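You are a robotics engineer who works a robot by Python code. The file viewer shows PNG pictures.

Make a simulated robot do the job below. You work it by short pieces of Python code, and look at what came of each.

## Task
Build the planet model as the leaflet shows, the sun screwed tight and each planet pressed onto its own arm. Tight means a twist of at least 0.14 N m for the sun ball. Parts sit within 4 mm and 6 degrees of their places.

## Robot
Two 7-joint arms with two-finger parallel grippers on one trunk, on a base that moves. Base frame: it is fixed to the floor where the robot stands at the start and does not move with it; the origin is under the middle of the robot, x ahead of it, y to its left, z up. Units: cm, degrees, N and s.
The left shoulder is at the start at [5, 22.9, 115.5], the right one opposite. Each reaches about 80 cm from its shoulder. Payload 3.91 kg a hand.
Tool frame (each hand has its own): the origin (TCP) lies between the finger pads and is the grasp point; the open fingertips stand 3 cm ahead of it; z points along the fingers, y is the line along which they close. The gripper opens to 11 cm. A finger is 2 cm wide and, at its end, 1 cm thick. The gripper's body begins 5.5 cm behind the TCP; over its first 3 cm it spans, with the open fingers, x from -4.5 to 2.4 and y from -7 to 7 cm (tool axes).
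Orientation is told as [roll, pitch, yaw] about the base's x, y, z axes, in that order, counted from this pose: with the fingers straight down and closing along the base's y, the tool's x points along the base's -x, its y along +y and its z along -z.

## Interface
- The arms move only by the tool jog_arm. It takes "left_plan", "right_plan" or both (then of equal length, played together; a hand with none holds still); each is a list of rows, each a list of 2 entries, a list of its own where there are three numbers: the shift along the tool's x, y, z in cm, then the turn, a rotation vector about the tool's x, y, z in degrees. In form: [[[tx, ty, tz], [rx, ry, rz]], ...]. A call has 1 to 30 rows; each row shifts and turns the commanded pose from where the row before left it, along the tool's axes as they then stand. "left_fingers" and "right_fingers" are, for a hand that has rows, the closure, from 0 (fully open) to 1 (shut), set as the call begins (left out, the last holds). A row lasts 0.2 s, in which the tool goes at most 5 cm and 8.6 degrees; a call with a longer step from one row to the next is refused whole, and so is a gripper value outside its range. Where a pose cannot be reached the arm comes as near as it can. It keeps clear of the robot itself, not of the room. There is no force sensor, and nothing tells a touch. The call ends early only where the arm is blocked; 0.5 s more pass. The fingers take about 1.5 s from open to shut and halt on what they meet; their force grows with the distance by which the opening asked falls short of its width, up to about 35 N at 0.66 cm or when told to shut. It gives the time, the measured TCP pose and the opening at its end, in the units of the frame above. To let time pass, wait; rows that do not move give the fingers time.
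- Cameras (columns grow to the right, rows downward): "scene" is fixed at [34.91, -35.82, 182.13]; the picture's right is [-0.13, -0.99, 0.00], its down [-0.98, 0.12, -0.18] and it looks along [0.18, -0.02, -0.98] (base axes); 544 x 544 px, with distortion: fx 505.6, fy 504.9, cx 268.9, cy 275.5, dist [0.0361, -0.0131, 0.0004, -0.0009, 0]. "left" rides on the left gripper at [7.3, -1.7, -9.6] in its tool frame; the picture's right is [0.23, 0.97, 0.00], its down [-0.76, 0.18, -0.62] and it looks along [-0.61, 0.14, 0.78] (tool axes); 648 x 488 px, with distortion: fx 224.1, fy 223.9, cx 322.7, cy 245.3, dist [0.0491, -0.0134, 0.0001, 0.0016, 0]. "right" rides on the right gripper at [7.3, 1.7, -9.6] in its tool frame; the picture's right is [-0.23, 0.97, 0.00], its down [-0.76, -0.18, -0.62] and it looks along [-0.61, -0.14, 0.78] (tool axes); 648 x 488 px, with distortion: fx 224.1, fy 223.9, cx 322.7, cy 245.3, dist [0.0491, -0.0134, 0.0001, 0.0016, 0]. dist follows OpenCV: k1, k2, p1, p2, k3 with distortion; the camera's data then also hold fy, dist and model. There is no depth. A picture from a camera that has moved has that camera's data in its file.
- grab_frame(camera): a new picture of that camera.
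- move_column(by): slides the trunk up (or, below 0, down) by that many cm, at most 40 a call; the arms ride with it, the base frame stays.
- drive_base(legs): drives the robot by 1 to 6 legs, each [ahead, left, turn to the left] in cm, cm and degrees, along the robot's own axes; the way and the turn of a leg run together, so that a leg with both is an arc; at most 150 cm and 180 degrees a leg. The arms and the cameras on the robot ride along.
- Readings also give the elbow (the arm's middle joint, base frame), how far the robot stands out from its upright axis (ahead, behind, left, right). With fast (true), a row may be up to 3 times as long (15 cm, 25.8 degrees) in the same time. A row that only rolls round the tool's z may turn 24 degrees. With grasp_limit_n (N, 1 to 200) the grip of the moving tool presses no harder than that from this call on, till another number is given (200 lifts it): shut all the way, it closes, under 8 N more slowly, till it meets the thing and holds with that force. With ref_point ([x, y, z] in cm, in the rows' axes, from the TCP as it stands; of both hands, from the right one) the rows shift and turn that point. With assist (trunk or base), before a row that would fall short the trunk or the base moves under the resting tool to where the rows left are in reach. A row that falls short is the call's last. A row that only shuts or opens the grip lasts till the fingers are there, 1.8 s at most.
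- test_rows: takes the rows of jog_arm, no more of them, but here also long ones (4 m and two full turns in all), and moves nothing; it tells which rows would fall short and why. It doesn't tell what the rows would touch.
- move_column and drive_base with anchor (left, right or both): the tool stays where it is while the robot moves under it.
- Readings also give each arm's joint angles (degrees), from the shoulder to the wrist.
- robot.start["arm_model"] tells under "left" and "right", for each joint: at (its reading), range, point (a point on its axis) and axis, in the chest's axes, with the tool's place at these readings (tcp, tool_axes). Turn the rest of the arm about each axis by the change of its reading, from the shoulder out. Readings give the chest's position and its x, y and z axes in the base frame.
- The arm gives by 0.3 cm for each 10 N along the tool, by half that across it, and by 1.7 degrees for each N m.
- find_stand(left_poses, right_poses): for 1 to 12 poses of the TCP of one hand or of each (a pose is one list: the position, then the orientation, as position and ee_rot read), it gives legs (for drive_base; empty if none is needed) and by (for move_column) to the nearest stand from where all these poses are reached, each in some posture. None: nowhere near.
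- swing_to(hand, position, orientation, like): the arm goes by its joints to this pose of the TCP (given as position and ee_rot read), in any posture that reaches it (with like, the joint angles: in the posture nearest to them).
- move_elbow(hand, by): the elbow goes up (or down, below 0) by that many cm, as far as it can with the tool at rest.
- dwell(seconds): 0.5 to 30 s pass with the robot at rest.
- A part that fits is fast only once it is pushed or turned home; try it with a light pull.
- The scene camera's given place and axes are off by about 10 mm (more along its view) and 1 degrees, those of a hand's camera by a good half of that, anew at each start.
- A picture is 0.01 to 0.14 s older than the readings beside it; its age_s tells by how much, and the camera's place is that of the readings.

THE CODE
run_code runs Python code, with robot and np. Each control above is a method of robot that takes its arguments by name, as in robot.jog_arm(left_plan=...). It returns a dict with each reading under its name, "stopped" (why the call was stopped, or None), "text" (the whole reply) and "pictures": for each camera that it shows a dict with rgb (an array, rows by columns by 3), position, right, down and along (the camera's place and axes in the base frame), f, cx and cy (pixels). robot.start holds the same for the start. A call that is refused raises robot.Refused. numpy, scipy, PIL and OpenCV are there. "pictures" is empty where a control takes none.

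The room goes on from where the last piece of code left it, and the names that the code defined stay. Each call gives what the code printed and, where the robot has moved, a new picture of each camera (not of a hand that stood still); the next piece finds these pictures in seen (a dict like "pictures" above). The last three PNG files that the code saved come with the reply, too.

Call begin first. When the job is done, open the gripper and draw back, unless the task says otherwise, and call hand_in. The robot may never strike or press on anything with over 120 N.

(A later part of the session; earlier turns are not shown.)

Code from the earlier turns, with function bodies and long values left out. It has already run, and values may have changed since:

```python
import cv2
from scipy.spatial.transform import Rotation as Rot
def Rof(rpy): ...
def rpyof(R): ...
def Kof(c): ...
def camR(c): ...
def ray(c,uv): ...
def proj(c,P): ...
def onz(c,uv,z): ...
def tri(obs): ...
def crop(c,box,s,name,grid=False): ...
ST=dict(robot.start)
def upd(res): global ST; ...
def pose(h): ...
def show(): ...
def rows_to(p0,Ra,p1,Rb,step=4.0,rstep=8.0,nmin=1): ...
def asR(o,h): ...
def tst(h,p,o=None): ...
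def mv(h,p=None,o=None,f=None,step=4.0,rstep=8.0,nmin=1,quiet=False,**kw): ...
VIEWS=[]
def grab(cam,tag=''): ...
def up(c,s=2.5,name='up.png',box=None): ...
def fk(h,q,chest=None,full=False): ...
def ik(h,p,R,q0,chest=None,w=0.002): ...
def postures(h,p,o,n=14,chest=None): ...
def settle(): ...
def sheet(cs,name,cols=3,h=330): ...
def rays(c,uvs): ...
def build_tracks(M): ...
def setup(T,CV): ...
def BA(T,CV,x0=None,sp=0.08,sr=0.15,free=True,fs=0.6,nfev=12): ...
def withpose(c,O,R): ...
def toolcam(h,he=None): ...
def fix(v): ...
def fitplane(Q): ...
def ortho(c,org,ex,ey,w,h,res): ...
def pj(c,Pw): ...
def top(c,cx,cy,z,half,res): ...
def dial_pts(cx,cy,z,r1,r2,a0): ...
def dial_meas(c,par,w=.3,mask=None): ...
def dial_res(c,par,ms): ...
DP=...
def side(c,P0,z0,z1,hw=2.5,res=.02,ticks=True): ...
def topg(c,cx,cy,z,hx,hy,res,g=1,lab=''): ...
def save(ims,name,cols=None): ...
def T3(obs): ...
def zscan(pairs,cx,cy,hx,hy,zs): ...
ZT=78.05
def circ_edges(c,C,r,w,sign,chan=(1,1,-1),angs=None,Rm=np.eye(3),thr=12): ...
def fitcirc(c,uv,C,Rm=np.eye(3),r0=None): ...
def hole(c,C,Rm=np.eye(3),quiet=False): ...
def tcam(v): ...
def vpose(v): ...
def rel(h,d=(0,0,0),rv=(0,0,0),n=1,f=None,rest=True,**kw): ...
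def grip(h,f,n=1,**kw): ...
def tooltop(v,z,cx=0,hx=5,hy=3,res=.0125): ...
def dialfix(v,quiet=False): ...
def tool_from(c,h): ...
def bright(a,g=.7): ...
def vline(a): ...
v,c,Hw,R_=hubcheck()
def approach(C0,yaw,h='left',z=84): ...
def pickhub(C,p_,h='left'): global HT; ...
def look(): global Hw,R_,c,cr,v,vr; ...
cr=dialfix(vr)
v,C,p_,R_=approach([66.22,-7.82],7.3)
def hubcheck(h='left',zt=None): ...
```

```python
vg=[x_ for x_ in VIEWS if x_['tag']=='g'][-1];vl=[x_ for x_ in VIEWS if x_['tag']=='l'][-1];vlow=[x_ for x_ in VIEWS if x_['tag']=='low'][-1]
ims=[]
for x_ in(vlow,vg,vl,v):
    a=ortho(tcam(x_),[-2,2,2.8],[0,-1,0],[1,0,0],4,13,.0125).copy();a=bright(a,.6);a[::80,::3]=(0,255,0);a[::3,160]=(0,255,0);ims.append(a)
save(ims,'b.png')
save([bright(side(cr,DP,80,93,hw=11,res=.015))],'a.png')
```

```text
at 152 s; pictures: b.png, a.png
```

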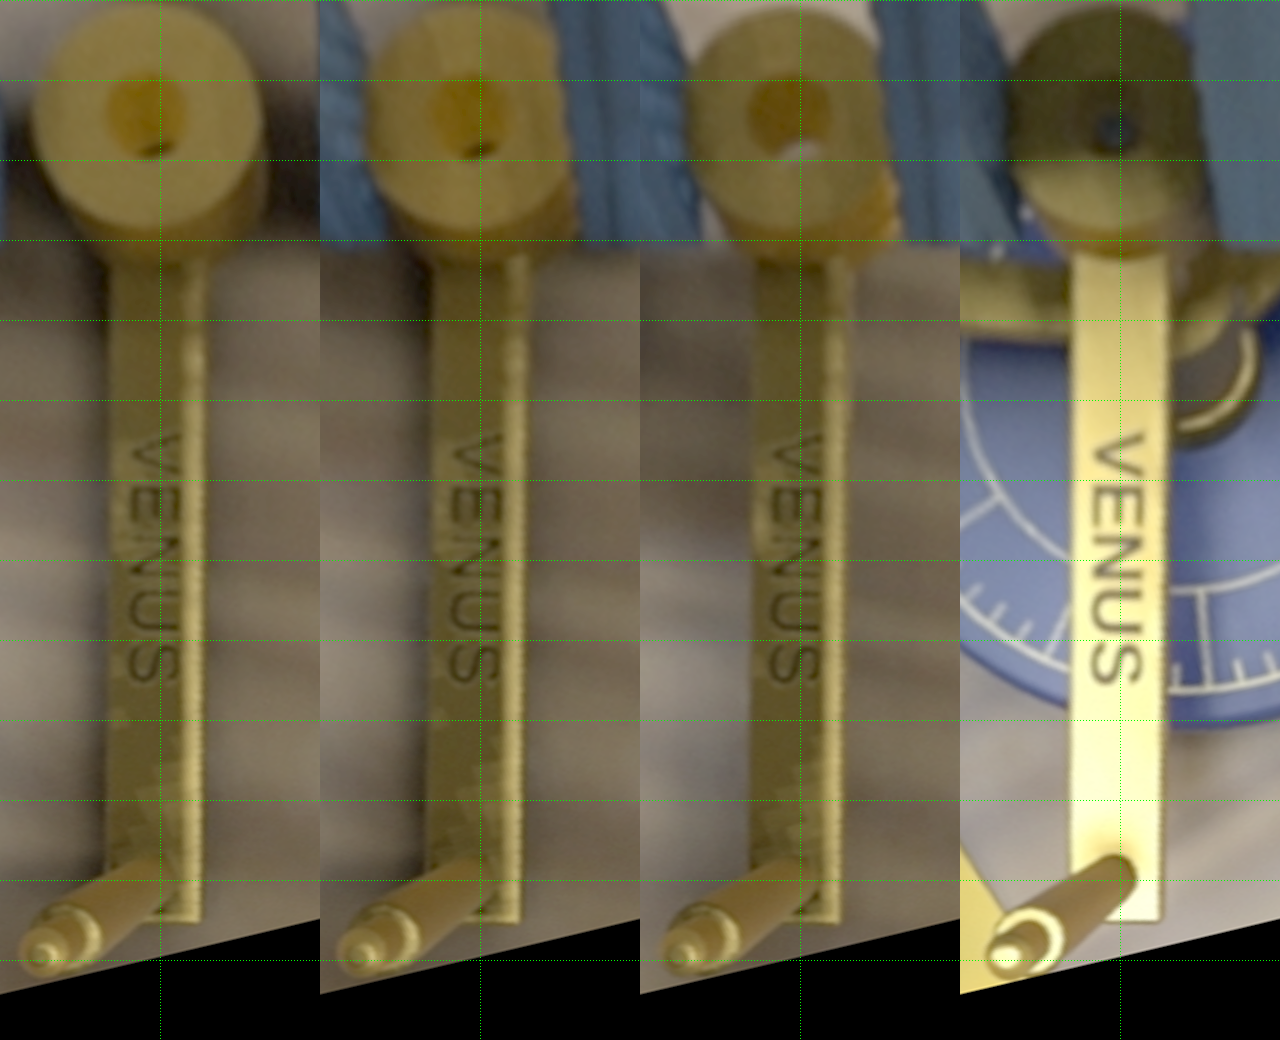

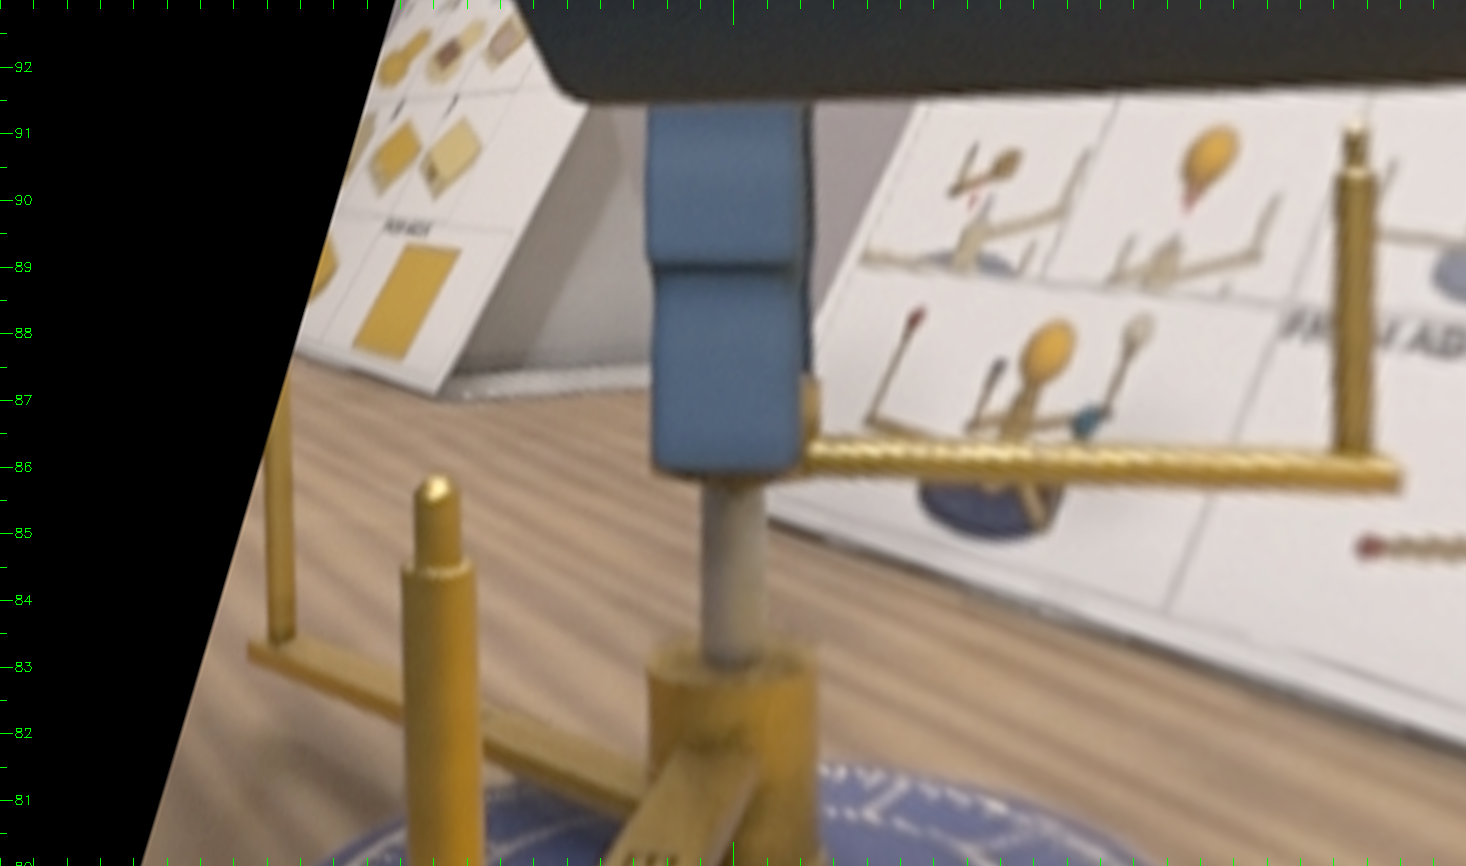

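```python
u=np.array([.79,-.61,0]);rel('left',[0.0,0.03,0],rv=np.cross(u,[0,0,1])*.9,ref_point=[0,0,3.2])
def twistdown(h,dz,n=12,amp=3,dxy=(0,0)):
    p0,R=pose(h);rows=[];prev=0
    for i in range(n):
        a=amp*[1,0,-1,0][i%4] if i<n-1 else 0
        Rn=Rot.from_euler('z',a-prev,degrees=True).as_matrix()@R;prev=a
        rows.append([[float(x_) for x_ in R.T@np.array([dxy[0],dxy[1],dz])/n],[float(x_) for x_ in Rot.from_matrix(R.T@Rn).as_rotvec(degrees=True)]]);R=Rn
    upd(robot.jog_arm(**{h+'_plan':rows}));settle();print(h,'moved',pose(h)[0]-p0,ST[h+'_ee_rot'])
twistdown('left',-.9);look()
```

```text
left moved [-0.09 -0.04  0.15] -> [59.5, -68.07, 89.41] [0.1, 1.0, 142.2] open 2.38
left moved [-0.01  0.09 -0.88] [0.4, 0.8, 142.3]
dial n 71 corr [-0.047  0.007 -0.09   0.047  0.034  0.049] res 0.06
hole seen [ 0.092 -0.03   1.838] hub top world [ 59.513 -68.038  86.579] off post [ 0.048 -0.034] rpy [  0.251   0.752 142.321]
dial n 38 corr [ 0.011  0.002  0.027  0.022 -0.137  0.042] res 0.05
at 156 s; pictures: scene, left, a.png
```

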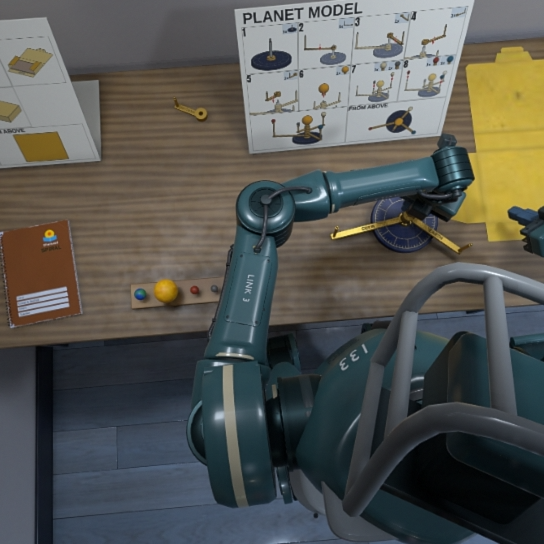

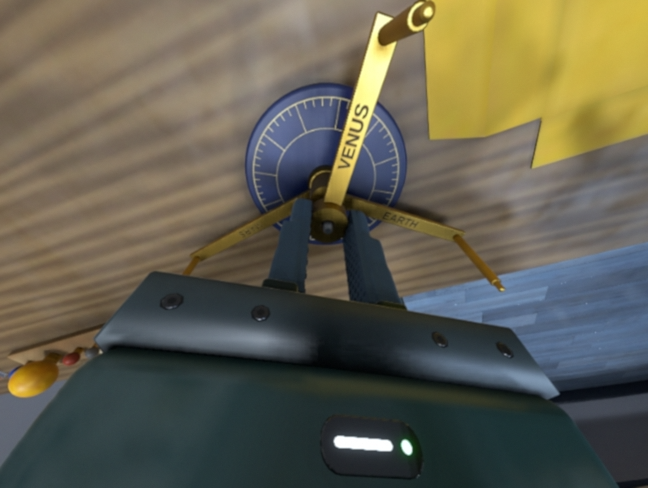

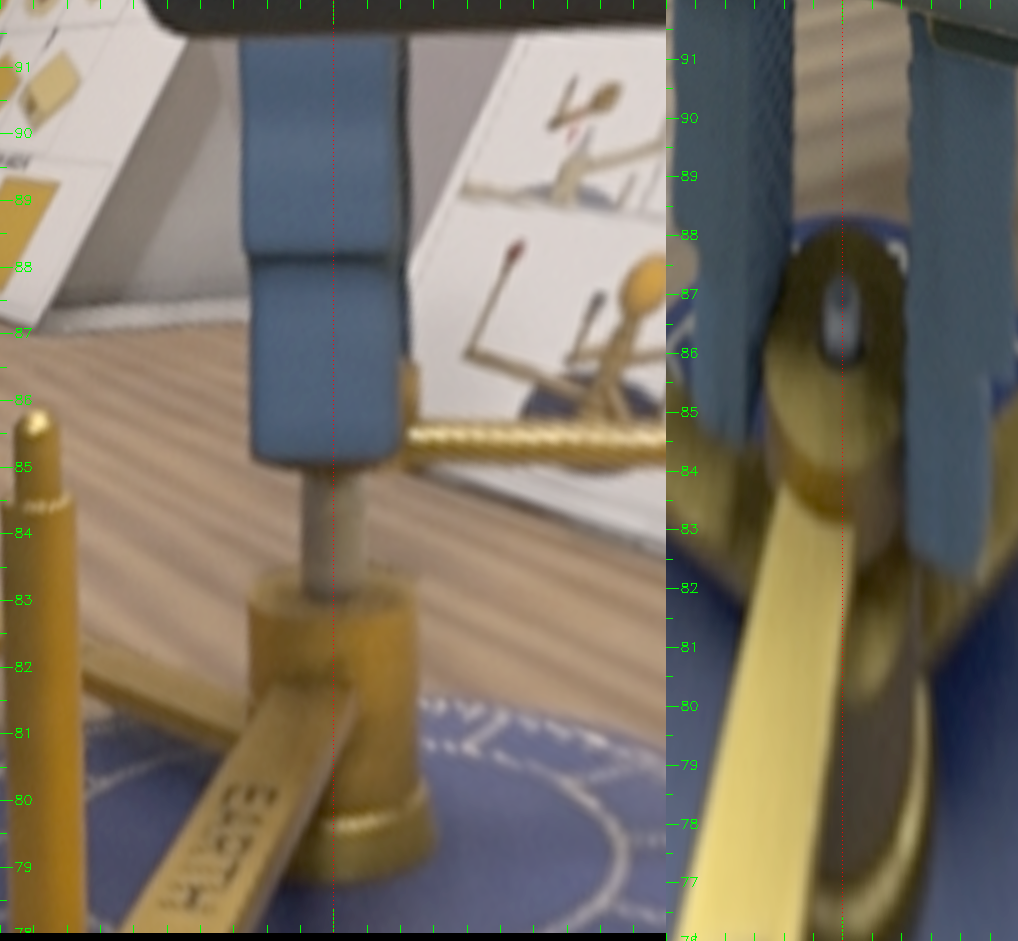

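```python
z0=Hw[2];rel('left',[0,0,-1.6],n=8);look()
assert abs(Hw[2]-(z0-1.6))<.2
rel('left',[0,0,84.38-Hw[2]],n=4);look();a1=vline(bright(side(cr,DP,78,92,hw=5,res=.015)))
grip('left',0.62)
rel('left',[0,0,10],n=8)
v=grab('left','after');c=dialfix(v);vr=grab('right','obs');cr=dialfix(vr)
save([a1,vline(bright(side(cr,DP,78,92,hw=7,res=.015)))],'a.png')
```

```text
left moved [ 0.05 -0.12 -1.7 ] -> [59.54, -68.1, 86.83] [0.4, 0.9, 142.4] open 2.38
dial n 79 corr [-0.11   0.043 -0.069  0.075  0.077  0.027] res 0.06
hole seen [ 0.056 -0.036  1.838] hub top world [ 59.515 -68.037  84.941] off post [ 0.051 -0.033] rpy [  0.284   0.736 142.359]
dial n 41 corr [ 0.018  0.006  0.051  0.004 -0.121  0.044] res 0.06
left moved [-0.06  0.12 -0.47] -> [59.48, -67.98, 86.36] [0.4, 0.9, 142.4] open 2.38
dial n 77 corr [-0.026 -0.02  -0.069  0.064  0.066  0.104] res 0.07
hole seen [ 0.074 -0.018  1.838] hub top world [ 59.509 -68.037  84.471] off post [ 0.045 -0.033] rpy [  0.255   0.781 142.41 ]
dial n 38 corr [ 0.007 -0.005  0.04   0.022 -0.144  0.041] res 0.06
left opening 4.16 [59.64, -68.11, 86.3] [-0.1, 1.3, 142.4]
left moved [ 0.08  0.07 10.02] -> [59.72, -68.04, 96.32] [-0.1, 1.3, 142.4] open 4.16
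dial n 103 corr [-0.082  0.062 -0.042  0.045  0.077 -0.032] res 0.06
dial n 38 corr [ 0.008  0.007  0.053  0.002 -0.099  0.033] res 0.04
at 164 s; pictures: scene, left, a.png
```

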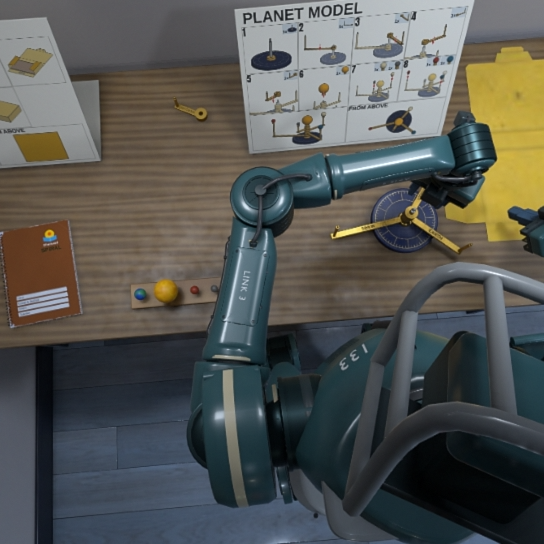

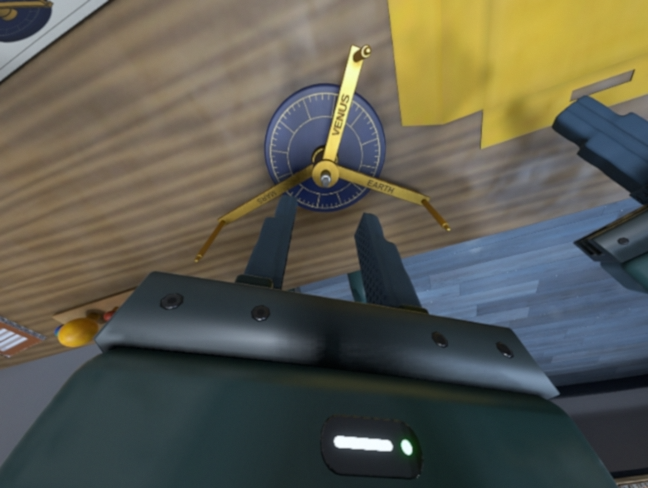

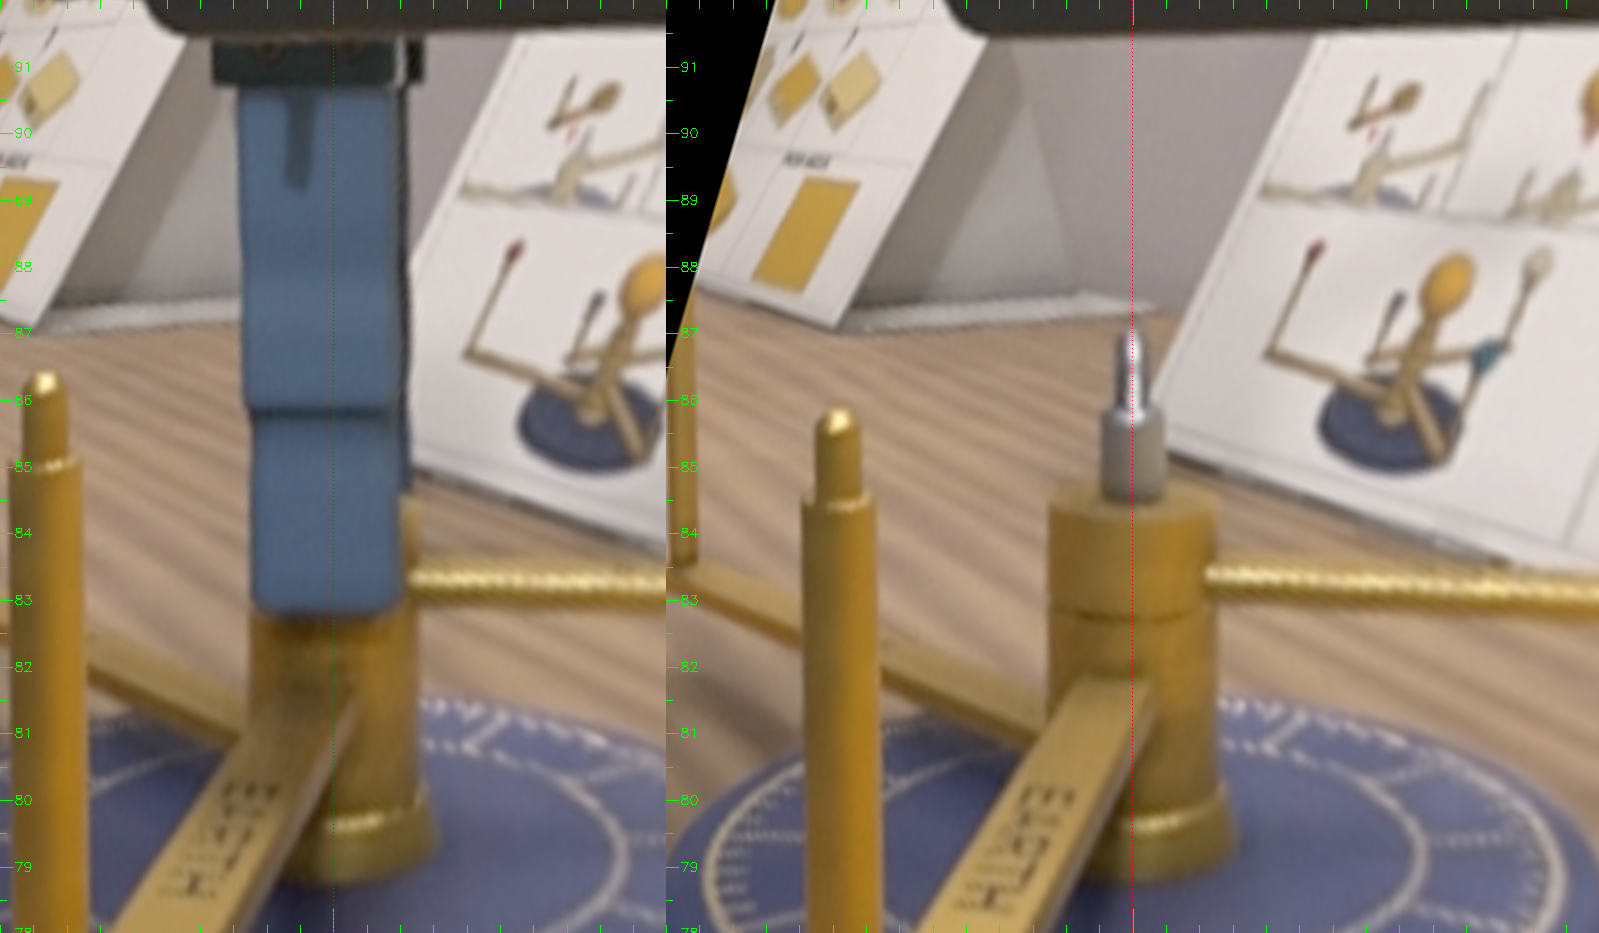

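```python
mv('left',[58,-58,102],[0,0,180]);settle();b1=grab('left','body')
mv('left',[56,-36,100],[0,0,200]);settle();b2=grab('left','body')
save([cv2.resize(b_['rgb'][:340],None,fx=2,fy=2,interpolation=cv2.INTER_CUBIC) for b_ in(b1,b2)],'a.png',cols=1)
print(ST['stands out']);show()
```

```text
left at [ 57.97 -58.13 101.99] [-0.1, -0.3, -179.8] err [-0.03 -0.13 -0.01] rot err 0.37 open 4.16
left at [ 55.94 -35.97 100.01] [0.2, 0.1, -159.7] err [-0.06  0.03  0.01] rot err 0.37 open 4.16
[43.9, 29.5, 51.4, 59.9]
left [55.85, -36.09, 100.07] [0.1, 0.1, -159.7] open 4.16 q [85.7, 49.2, -78.3, 126.9, -87.2, 98.3, 98.2] elb [47.78, -7.43, 114.26]
right [55.02, -87.94, 87.76] [-0.2, -37.9, 25.2] open 0.01 q [86.6, 102.9, -117.1, 131.5, -120.1, 29.7, -166.1] elb [20.18, -105.75, 115.12]
t 167.7 robot [20.95, -52.35, -0.3] chest [20.74, -52.35, 115.84]
at 168 s; pictures: scene, left, a.png
```

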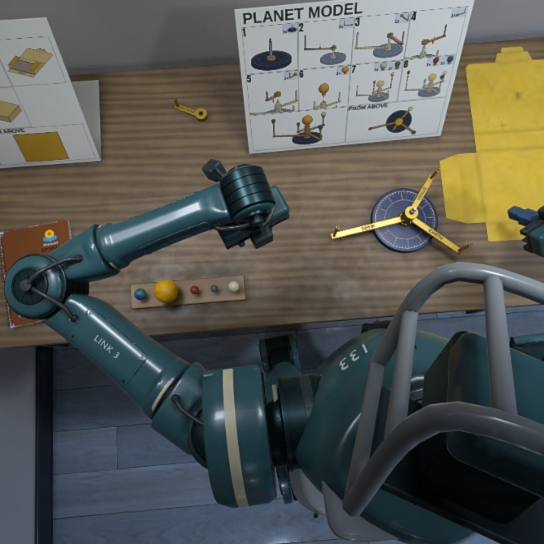

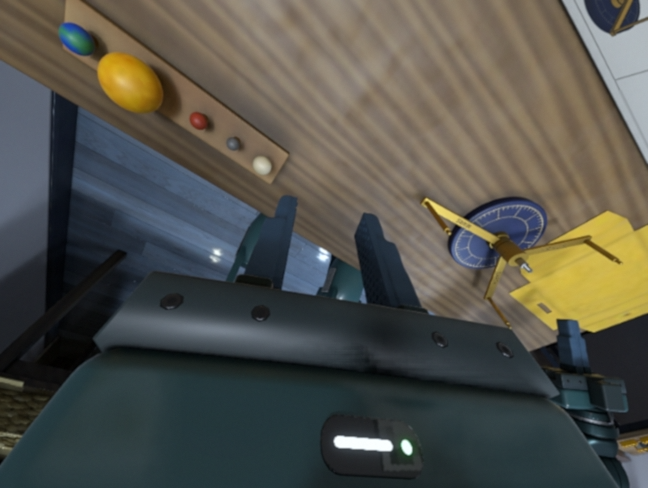

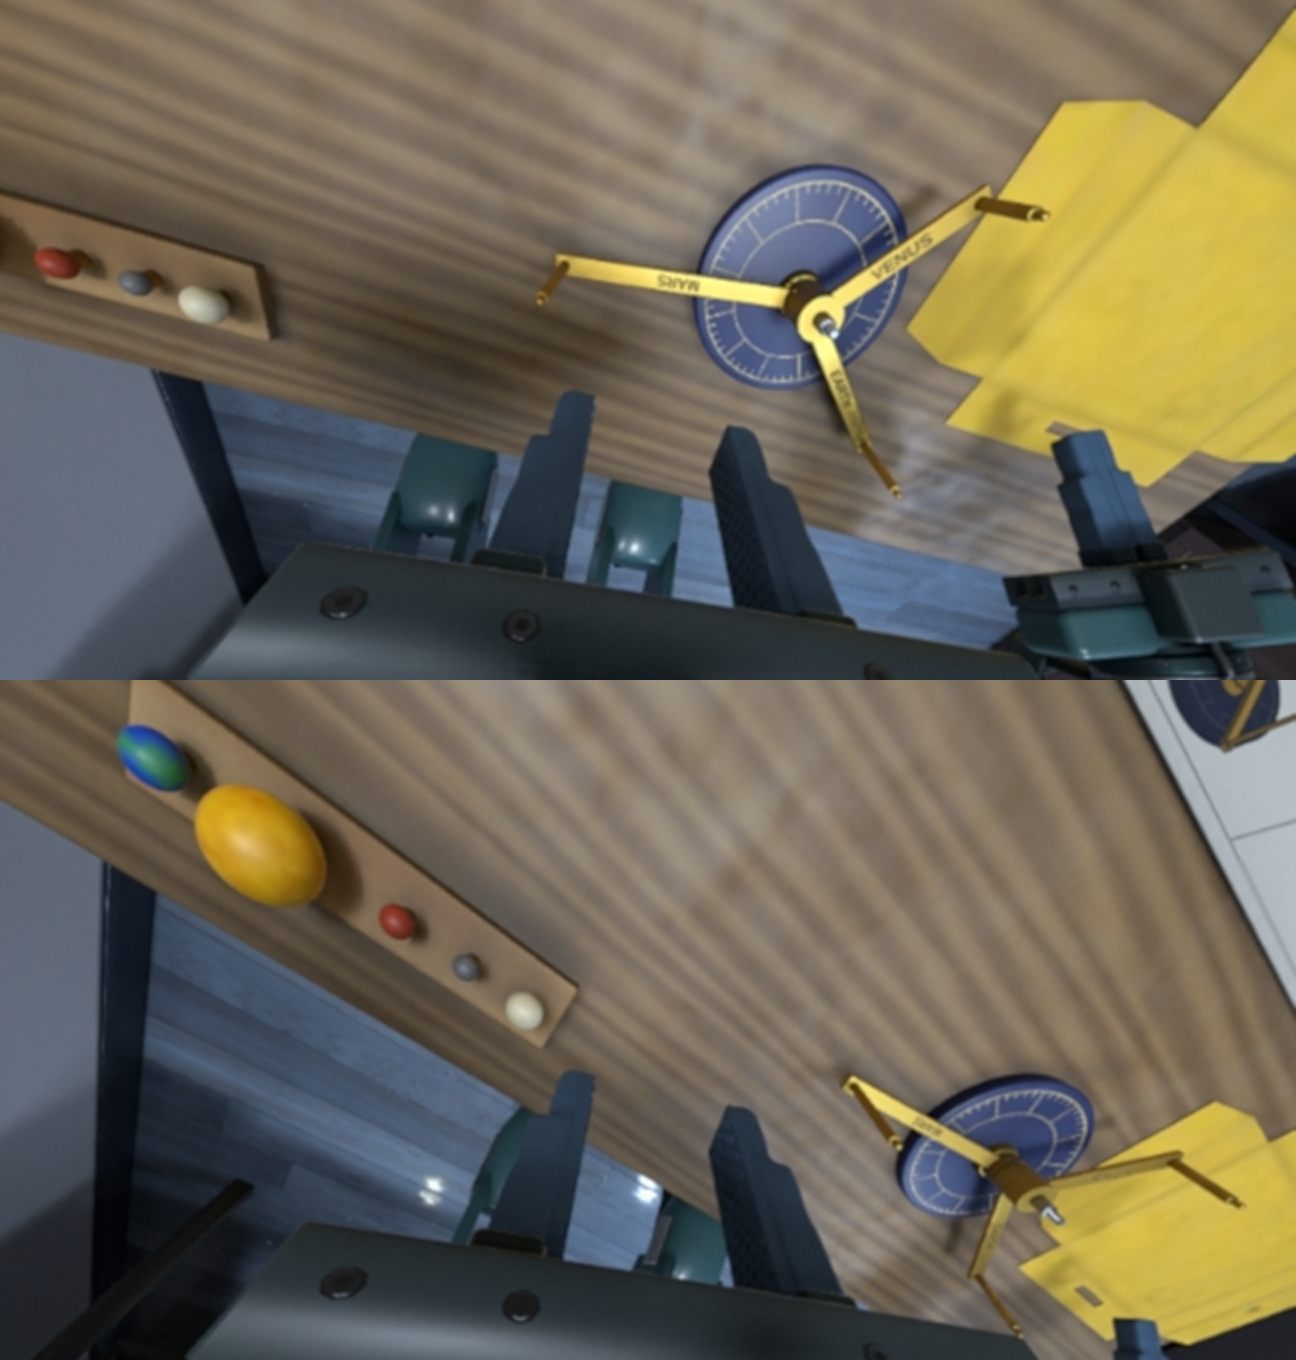

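```python
t=tst('left',[54,-36,102],[0,-25,200]);print(t);assert 'every' in t
mv('left',[54,-36,102],[0,-25,200]);settle();b1=grab('left','body')
t=tst('left',[50,-26,102],[0,-20,225]);print(t);assert 'every' in t
mv('left',[50,-26,102],[0,-20,225]);settle();b2=grab('left','body')
ims=[]
for b_ in(b1,b2):
    a=cv2.resize(b_['rgb'][:340],None,fx=2,fy=2,interpolation=cv2.INTER_CUBIC);ims.append(bright(a))
save(ims,'a.png',cols=1)
```

```text
every row is in reach
left at [ 54.04 -35.87 102.07] [-0.1, -25.1, -160.3] err [0.04 0.13 0.07] rot err 0.37 open 4.16
every row is in reach
left at [ 49.77 -26.03 102.01] [0.2, -20.1, -135.1] err [-0.23 -0.03  0.01] rot err 0.22 open 4.16
at 171 s; pictures: scene, left, a.png
```

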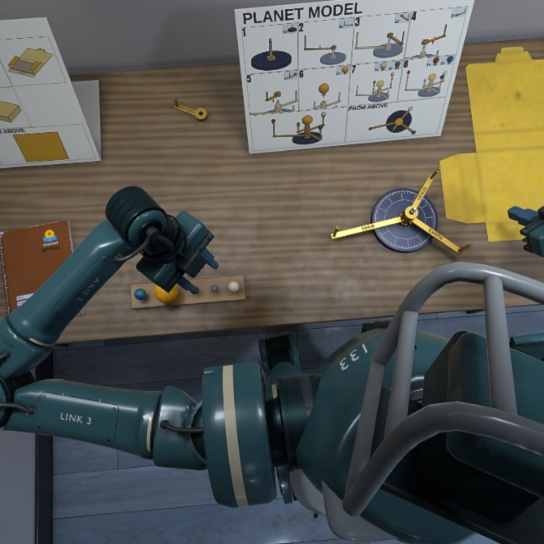

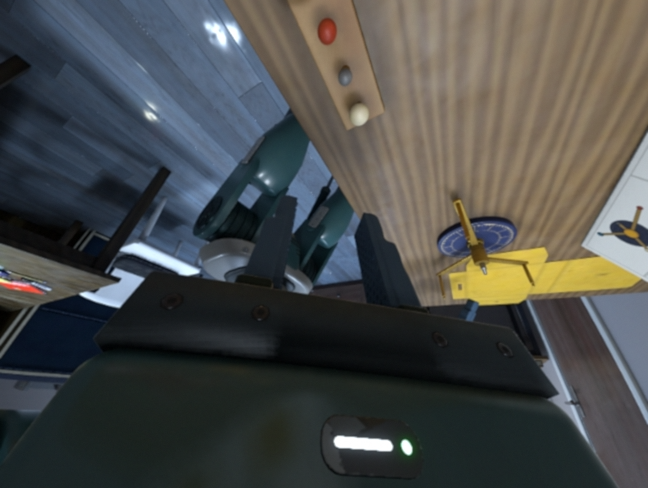

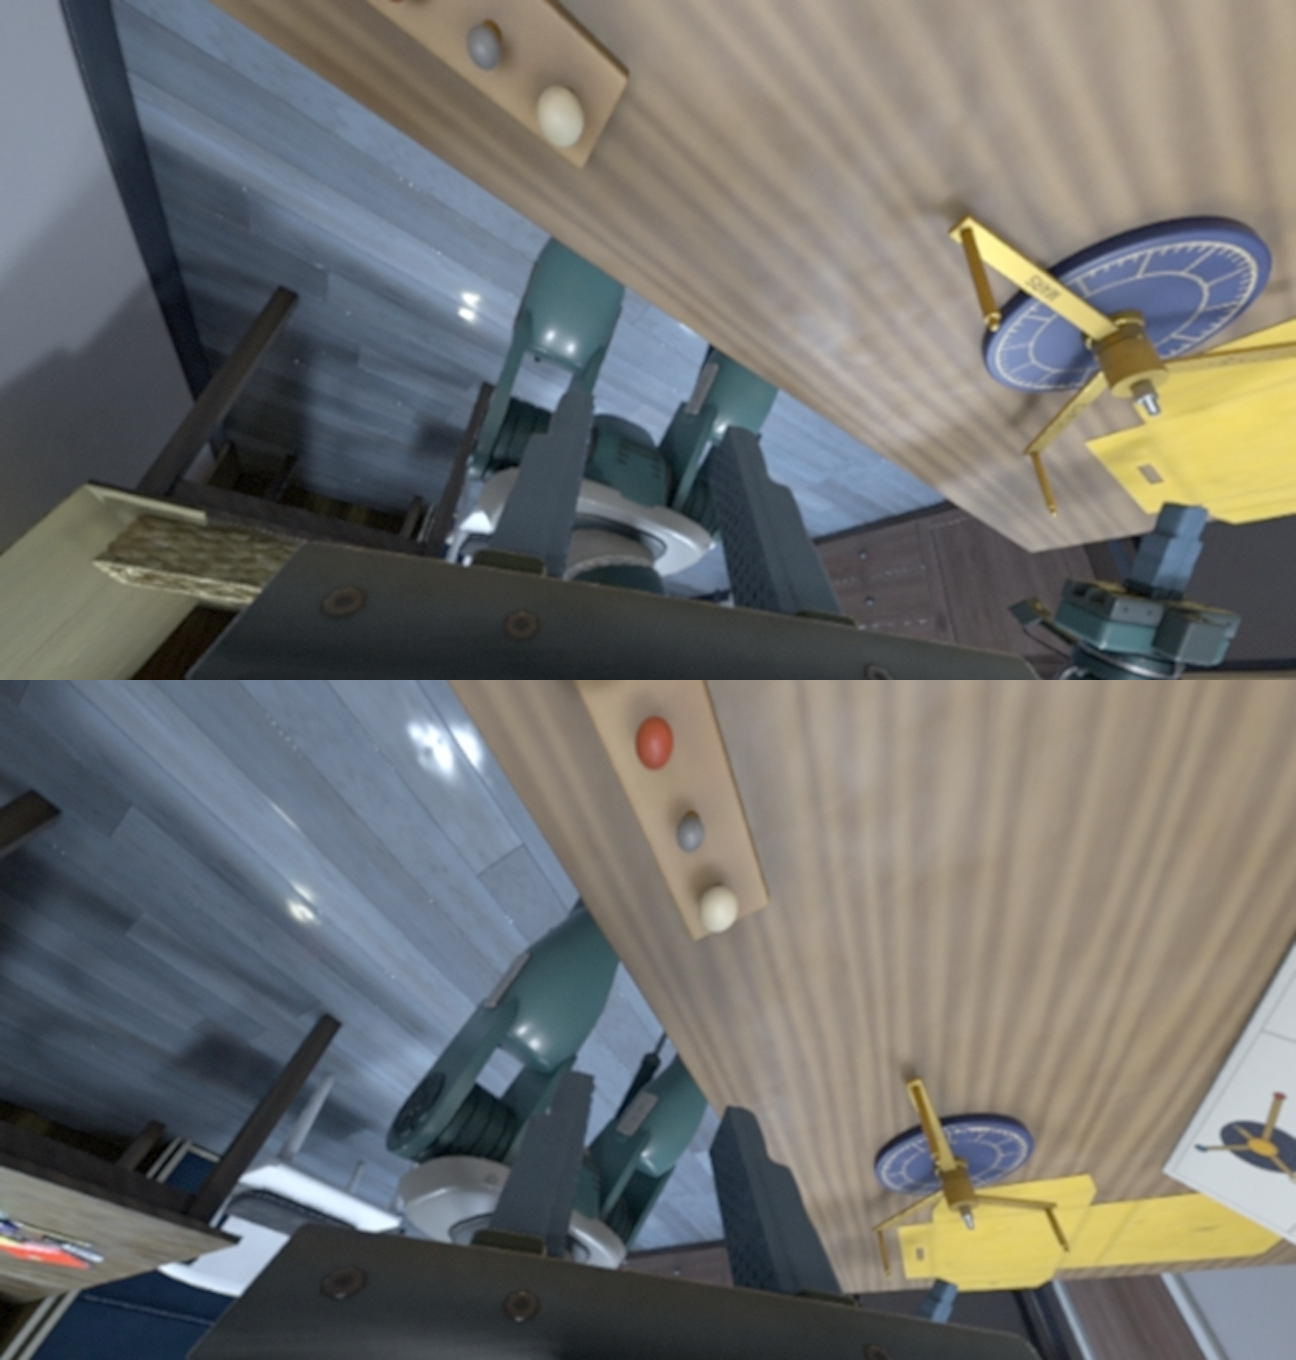

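```python
f1,f2=fix(b1),fix(b2)
print('edge',onz(f1,(276,119),ZT),onz(f1,(470,250),ZT),onz(f2,(300,123),ZT))
def ony(c,uv,y):
    o,d=ray(c,uv);return o+d*(y-o[1])/d[1]
print('pelvis front (mid plane)',ony(f1,(312,246),-52.35),ony(f1,(313,210),-52.35),ony(f1,(306,280),-52.35))
print('thigh highlight',tri([(f1,(281,174)),(f2,(268,176))]),tri([(f1,(268,178)),(f2,(250,183))]))
for xr in(25,27,28,29):
    for dz in(0,-5):
        ch=(np.array([xr,-52.35,115.7+dz]),np.eye(3))
        print(xr,dz,[np.round(x_,2) for x_ in ik('left',np.array([88.45,-28.2,81.2]),Rof([0,0,252]),np.array([80,20,-90,40,-100,70,110.]),ch)],ik('left',np.array([88.45,-28.2,90]),Rof([0,0,252]),np.array([80,20,-90,40,-100,70,110.]),ch)[1:])
```

```text
edge [ 41.381 -32.784  78.05 ] [ 37.766 -87.979  78.05 ] [ 41.788 -28.992  78.05 ]
pelvis front (mid plane) [ 18.647 -52.35   82.492] [ 16.068 -52.35   69.859] [ 17.997 -52.35   91.28 ]
thigh highlight (array([ 22.671, -39.359,  68.46 ]), [0.68, 0.68]) (array([ 19.051, -37.646,  69.31 ]), [0.25, 0.25])
25 0 [array([ 74.92,  13.29, -88.95,  24.6 , -93.97,  75.62,  83.67]), np.float64(0.01), np.float64(22.6)] (np.float64(0.003043189320537417), np.float64(32.00444859901633))
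25 -5 [array([ 80.16,  18.41, -91.16,  34.98, -91.89,  79.89,  88.83]), np.float64(0.0), np.float64(32.98)] (np.float64(0.0031036946061346903), np.float64(27.961568597961033))
27 0 [array([ 75.07,  21.37, -91.24,  40.98, -94.2 ,  75.14,  92.3 ]), np.float64(0.0), np.float64(38.98)] (np.float64(0.0016134038659508044), np.float64(32.7188486298933))
27 -5 [array([ 80.57,  24.64, -92.8 ,  47.64, -91.84,  79.25,  95.37]), np.float64(0.0), np.float64(35.75)] (np.float64(0.002009426778421316), np.float64(28.80273434371223))
28 0 [array([ 75.12,  24.23, -91.89,  46.76, -94.55,  74.9 ,  95.36]), np.float64(0.0), np.float64(40.1)] (np.float64(0.0014928640558199632), np.float64(33.00610579844164))
28 -5 [array([ 80.73,  27.14, -93.33,  52.7 , -92.03,  78.99,  97.99]), np.float64(0.0), np.float64(36.01)] (np.float64(0.001862271894534521), np.float64(29.132874313816117))
29 0 [array([ 75.14,  26.72, -92.4 ,  51.82, -94.98,  74.69,  98.05]), np.float64(0.0), np.float64(40.31)] (np.float64(0.0014710577779678772), np.float64(33.25014644577183))
29 -5 [array([ 80.85,  29.39, -93.75,  57.27, -92.31,  78.77, 100.37]), np.float64(0.0), np.float64(36.23)] (np.float64(0.0017952370896587618), np.float64(29.411951457461043))
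at 171 s; pictures: none, as the robot has not moved
```

```python
mv('right',[55,-90,98],[0,-38,25]);mv('left',[60,-24,102],[0,0,252])
upd(robot.drive_base(legs=[[6,0,0]]));show()
t=tst('left',[84,-26,96],[0,0,252]);print(t);assert 'every' in t
mv('left',[84,-26,96],[0,0,252],f=0.6);settle();v=grab('left','merc');show()
save([topg(fix(v),88,-28,79.42,8,12,.02,lab=v['id'])],'a.png')
```

```text
right at [ 55.03 -89.98  98.04] [0.0, -38.0, 24.9] err [0.03 0.02 0.04] rot err 0.1 open 0.01
left at [ 60.09 -23.91 101.83] [-0.4, -0.1, -107.7] err [ 0.09  0.09 -0.17] rot err 0.51 open 4.16
left [66.03, -23.79, 101.85] [-0.2, -0.1, -107.7] open 4.16 q [85.7, 66.0, -74.4, 117.2, -86.1, 101.2, 123.8] elb [45.78, -2.21, 115.09]
right [60.96, -90.03, 98.08] [0.0, -38.0, 25.0] open 0.01 q [-7.4, 144.5, -40.1, 134.5, -106.6, -16.4, -146.6] elb [36.06, -94.14, 139.44]
t 176.1 robot [26.48, -52.59, -0.1] chest [26.67, -52.42, 115.56]
every row is in reach
left at [ 84.07 -26.22  96.08] [-0.4, 0.1, -108.1] err [ 0.07 -0.22  0.08] rot err 0.42 open 4.37
left [84.08, -26.25, 96.05] [0.0, 0.1, -108.1] open 4.37 q [83.1, 37.6, -78.6, 69.8, -97.8, 94.8, 103.4] elb [57.64, -12.21, 113.08]
right [60.96, -90.03, 98.1] [0.0, -38.1, 25.0] open 0.01 q [-7.4, 144.5, -40.1, 134.5, -106.6, -16.4, -146.6] elb [36.23, -94.4, 139.62]
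t 178.1 robot [26.52, -52.59, -0.1] chest [26.66, -52.42, 115.56]
at 178 s; pictures: scene, right, left, a.png
```

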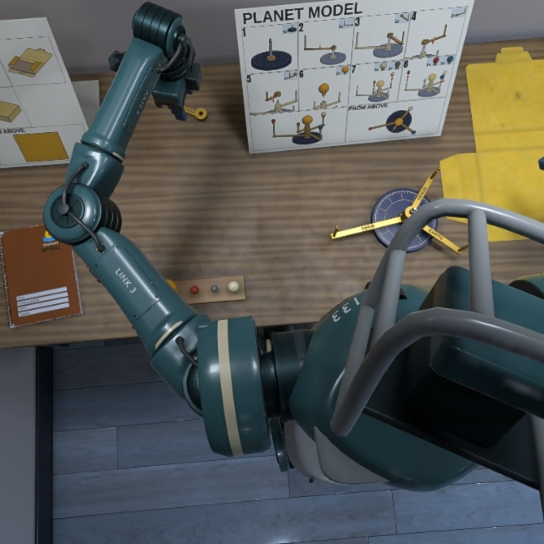

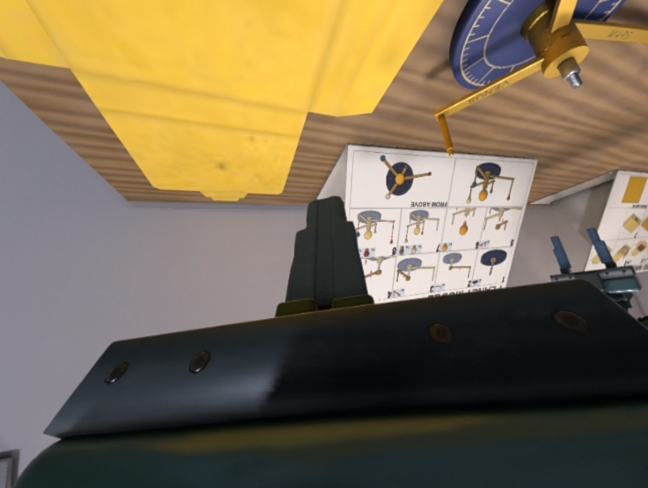

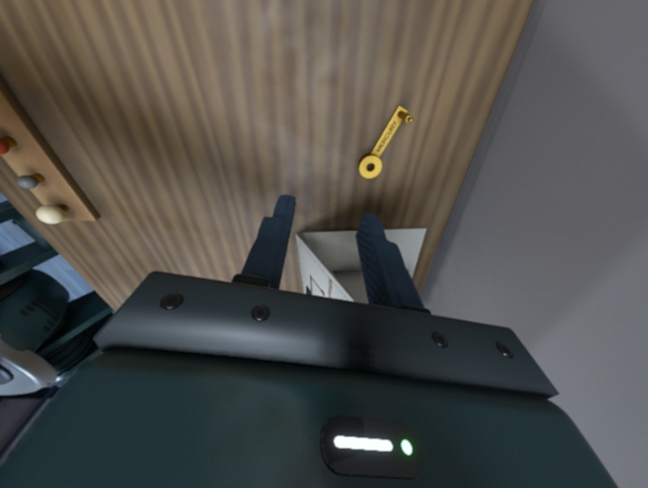

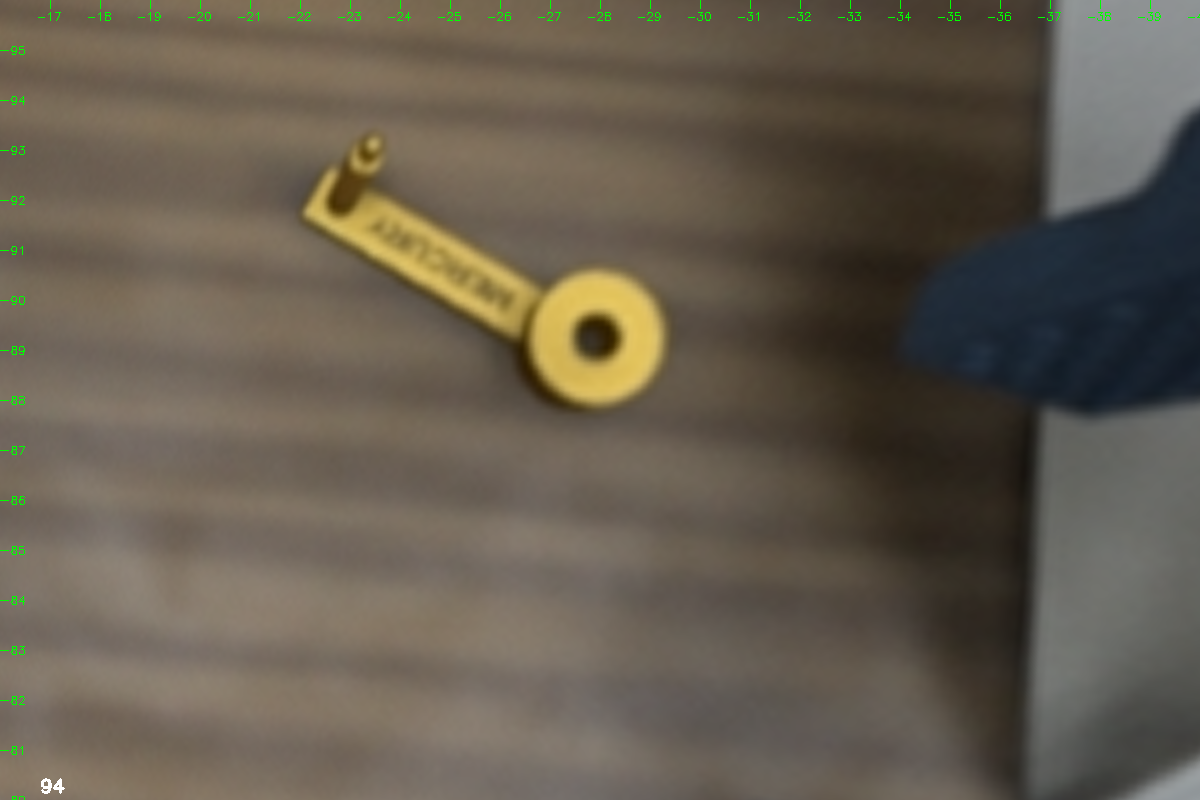

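```python
t=tst('left',[89.25,-27.95,81.2],[0,0,240]);print(t);assert 'every' in t
mv('left',[89.25,-27.95,93],[0,0,240],step=2.5);settle()
v,C,p_,R_=approach([89.25,-27.95],240)
a=ortho(tcam(v),[-2,3,p_[2]-78.45],[0,-1,0],[1,0,0],6,10,.0125).copy();a=bright(a,.6);a[::3,240]=(0,255,0);save([a],'a.png')
```

```text
every row is in reach
left at [ 89.13 -27.7   93.02] [0.1, -0.1, -120.0] err [-0.12  0.25  0.02] rot err 0.14 open 4.37
hole [ 89.244 -27.91   79.42 ] r 0.463 sd 0.003 n 60
left at [ 89.25 -27.86  83.99] [-0.4, -0.3, -119.9] err [ 0.006  0.05  -0.01 ] rot err 0.51 open 4.37
hole [ 89.271 -27.958  79.42 ] r 0.477 sd 0.004 n 60
tcp [ 89.32  -27.894  84.026] [  -0.216   -0.371 -119.924] hub in tool [-0.05   0.007  4.606]
at 181 s; pictures: scene, left, a.png
```

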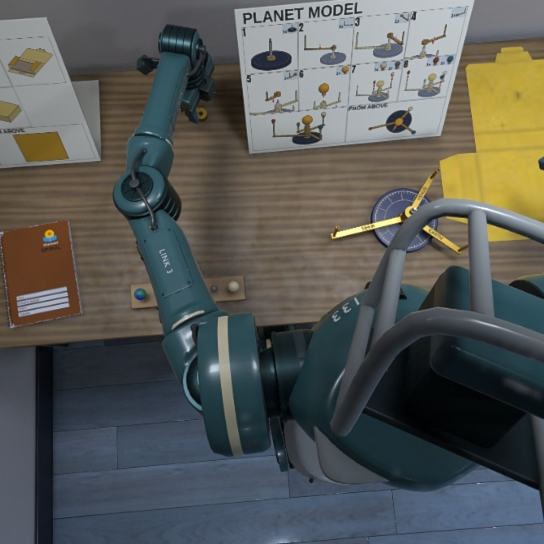

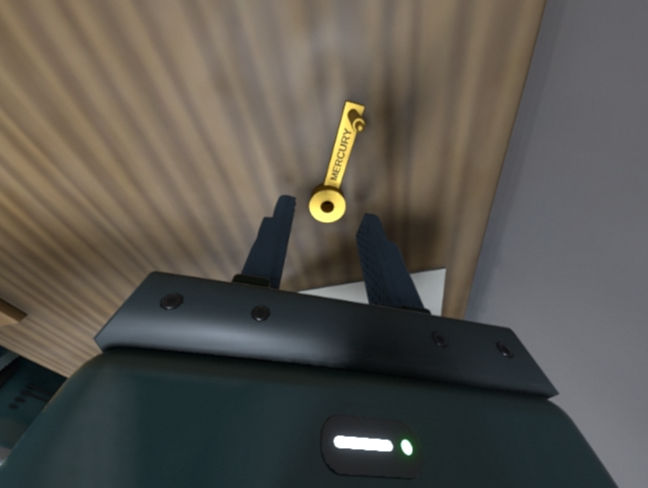

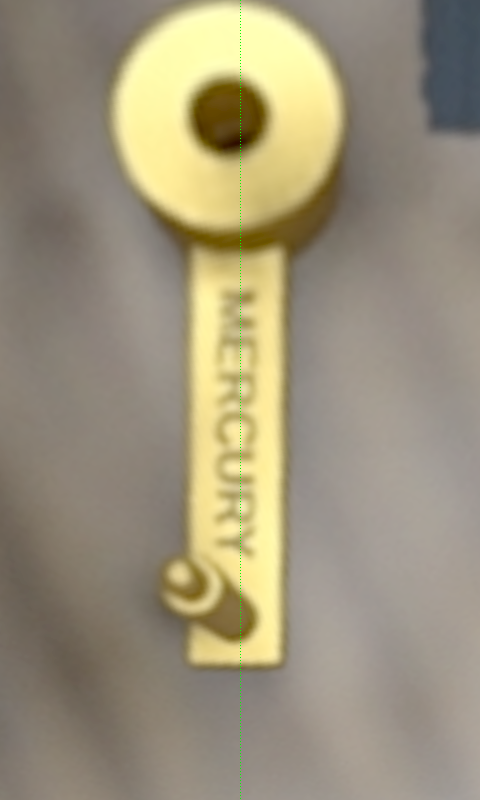

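```python
rel('left',rv=[.3,.33,0],rest=False)
pickhub(C,p_)
vg=[x_ for x_ in VIEWS if x_['tag']=='g'][-1];Rg=vpose(vg)[1];print('grasp rpy',rpyof(Rg))
mv('left',[88,-27,94],[0,0,240],step=2.5);mv('left',[66,-27,98],[0,0,200]);mv('left',[64,-32,98],[0,0,90])
upd(robot.drive_base(legs=[[-6,0,0]]));show()
print(postures('right',[55,-90,98],[0,-38,25]))
```

```text
left moved [-0.02  0.02 -0.04] -> [89.24, -27.85, 83.96] [-0.4, 0.1, -119.9] open 4.37
left moved [-0.09 -0.11 -2.77] -> [89.15, -27.96, 81.19] [-0.5, 0.2, -119.9] open 4.01
hole [ 89.222 -27.897  79.42 ] r 0.501 sd 0.005 n 60
tcp [ 89.179 -27.951  81.243] [  -0.484    0.103 -120.038] hub in tool [0.065 0.026 1.823]
left opening 2.44 [89.15, -27.95, 81.2] [-0.5, 0.2, -119.9]
hole [ 0.072 -0.033  1.823] r 0.503 sd 0.007 n 60
left moved [ 0.03 -0.09  2.92] -> [89.18, -28.04, 84.12] [-0.5, 0.2, -119.9] open 2.44
hole [ 0.07  -0.04   1.823] r 0.503 sd 0.005 n 50
grasp rpy [  -0.487    0.095 -120.023]
left at [ 88.17 -26.91  94.18] [-0.2, -0.1, -119.9] err [0.17 0.09 0.18] rot err 0.24 open 2.44
left at [ 65.53 -26.91  97.95] [-0.1, 0.0, -160.1] err [-0.47  0.09 -0.05] rot err 0.14 open 2.44
left at [ 64.38 -32.05  97.84] [-0.1, 0.1, 90.1] err [ 0.38 -0.05 -0.16] rot err 0.17 open 2.44
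left [58.24, -32.03, 97.99] [-0.1, 0.1, 90.0] open 2.44 q [82.5, 55.2, -78.4, 123.0, -90.7, 96.8, -22.4] elb [44.96, -5.46, 113.65]
right [54.85, -89.92, 98.17] [0.1, -38.1, 25.0] open 0.01 q [-7.4, 144.6, -40.1, 134.5, -106.6, -16.4, -146.6] elb [30.28, -94.48, 139.65]
t 194.5 robot [20.74, -52.17, -0.2] chest [20.47, -52.27, 115.57]
[ 152.  127. -136.  134. -103.   81.  172.] err 0.06 margin 0 elbow [  18. -101.   99.]
[ 128.   -5.  124.  134.  -78.  -76. -150.] err 0.01 margin 10 elbow [ 50. -74. 134.]
[ -22.   48.   42.  134. -106.   87.  171.] err 0.01 margin 1 elbow [ 19. -99.  97.]
[  -0.  137.  -40.  134. -131.   -8. -125.] err 0.01 margin 10 elbow [ 27. -97. 137.]
[-28.  53.  44. 134.  77. -81.  -8.] err 0.01 margin 10 elbow [  18. -101.   99.]
[  4. 133. -41. 134.   5.   5.  97.] err 0.01 margin 10 elbow [ 25. -99. 136.]
[(array([ 151.645,  127.298, -136.146,  133.882, -103.295,   80.514,  172.   ]), np.float64(0.06469007772098931), np.float64(2.842170943040401e-14), array([  18.177, -100.662,   99.329])), (array([ 128.474,   -4.786,  123.85 ,  133.939,  -78.349,  -75.521, -149.988]), np.float64(0.009237308047158119), np.float64(10.060775484105477), array([ 50.366, -74.344, 134.015])), (array([ -21.675,   48.228,   41.551,  133.941, -105.695,   86.751,  170.668]), np.float64(0.011601275317496546), np.float64(1.3318456168677244), array([ 19.44 , -99.165,  96.745])), (array([  -0.443,  137.043,  -40.131,  133.968, -131.436,   -7.757, -124.919]), np.float64(0.008355425321286728), np.float64(9.956864041290885), array([ 26.998, -97.263, 137.364])), (array([-28.29 ,  52.819,  43.772, 133.968,  76.589, -80.57 ,  -7.655]), np.float64(0.0057221402597406965), np.float64(10.032214457861727), array([  18.219, -100.692,   99.358])), (array([  4.232, 133.182, -41.076, 133.969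,   4.574,   5.284,  97.278]), np.float64(0.00818388996240549), np.float64(10.030862517599076), array([ 25.305, -98.692, 135.878]))]
at 195 s; pictures: scene, right, left, a.png
```

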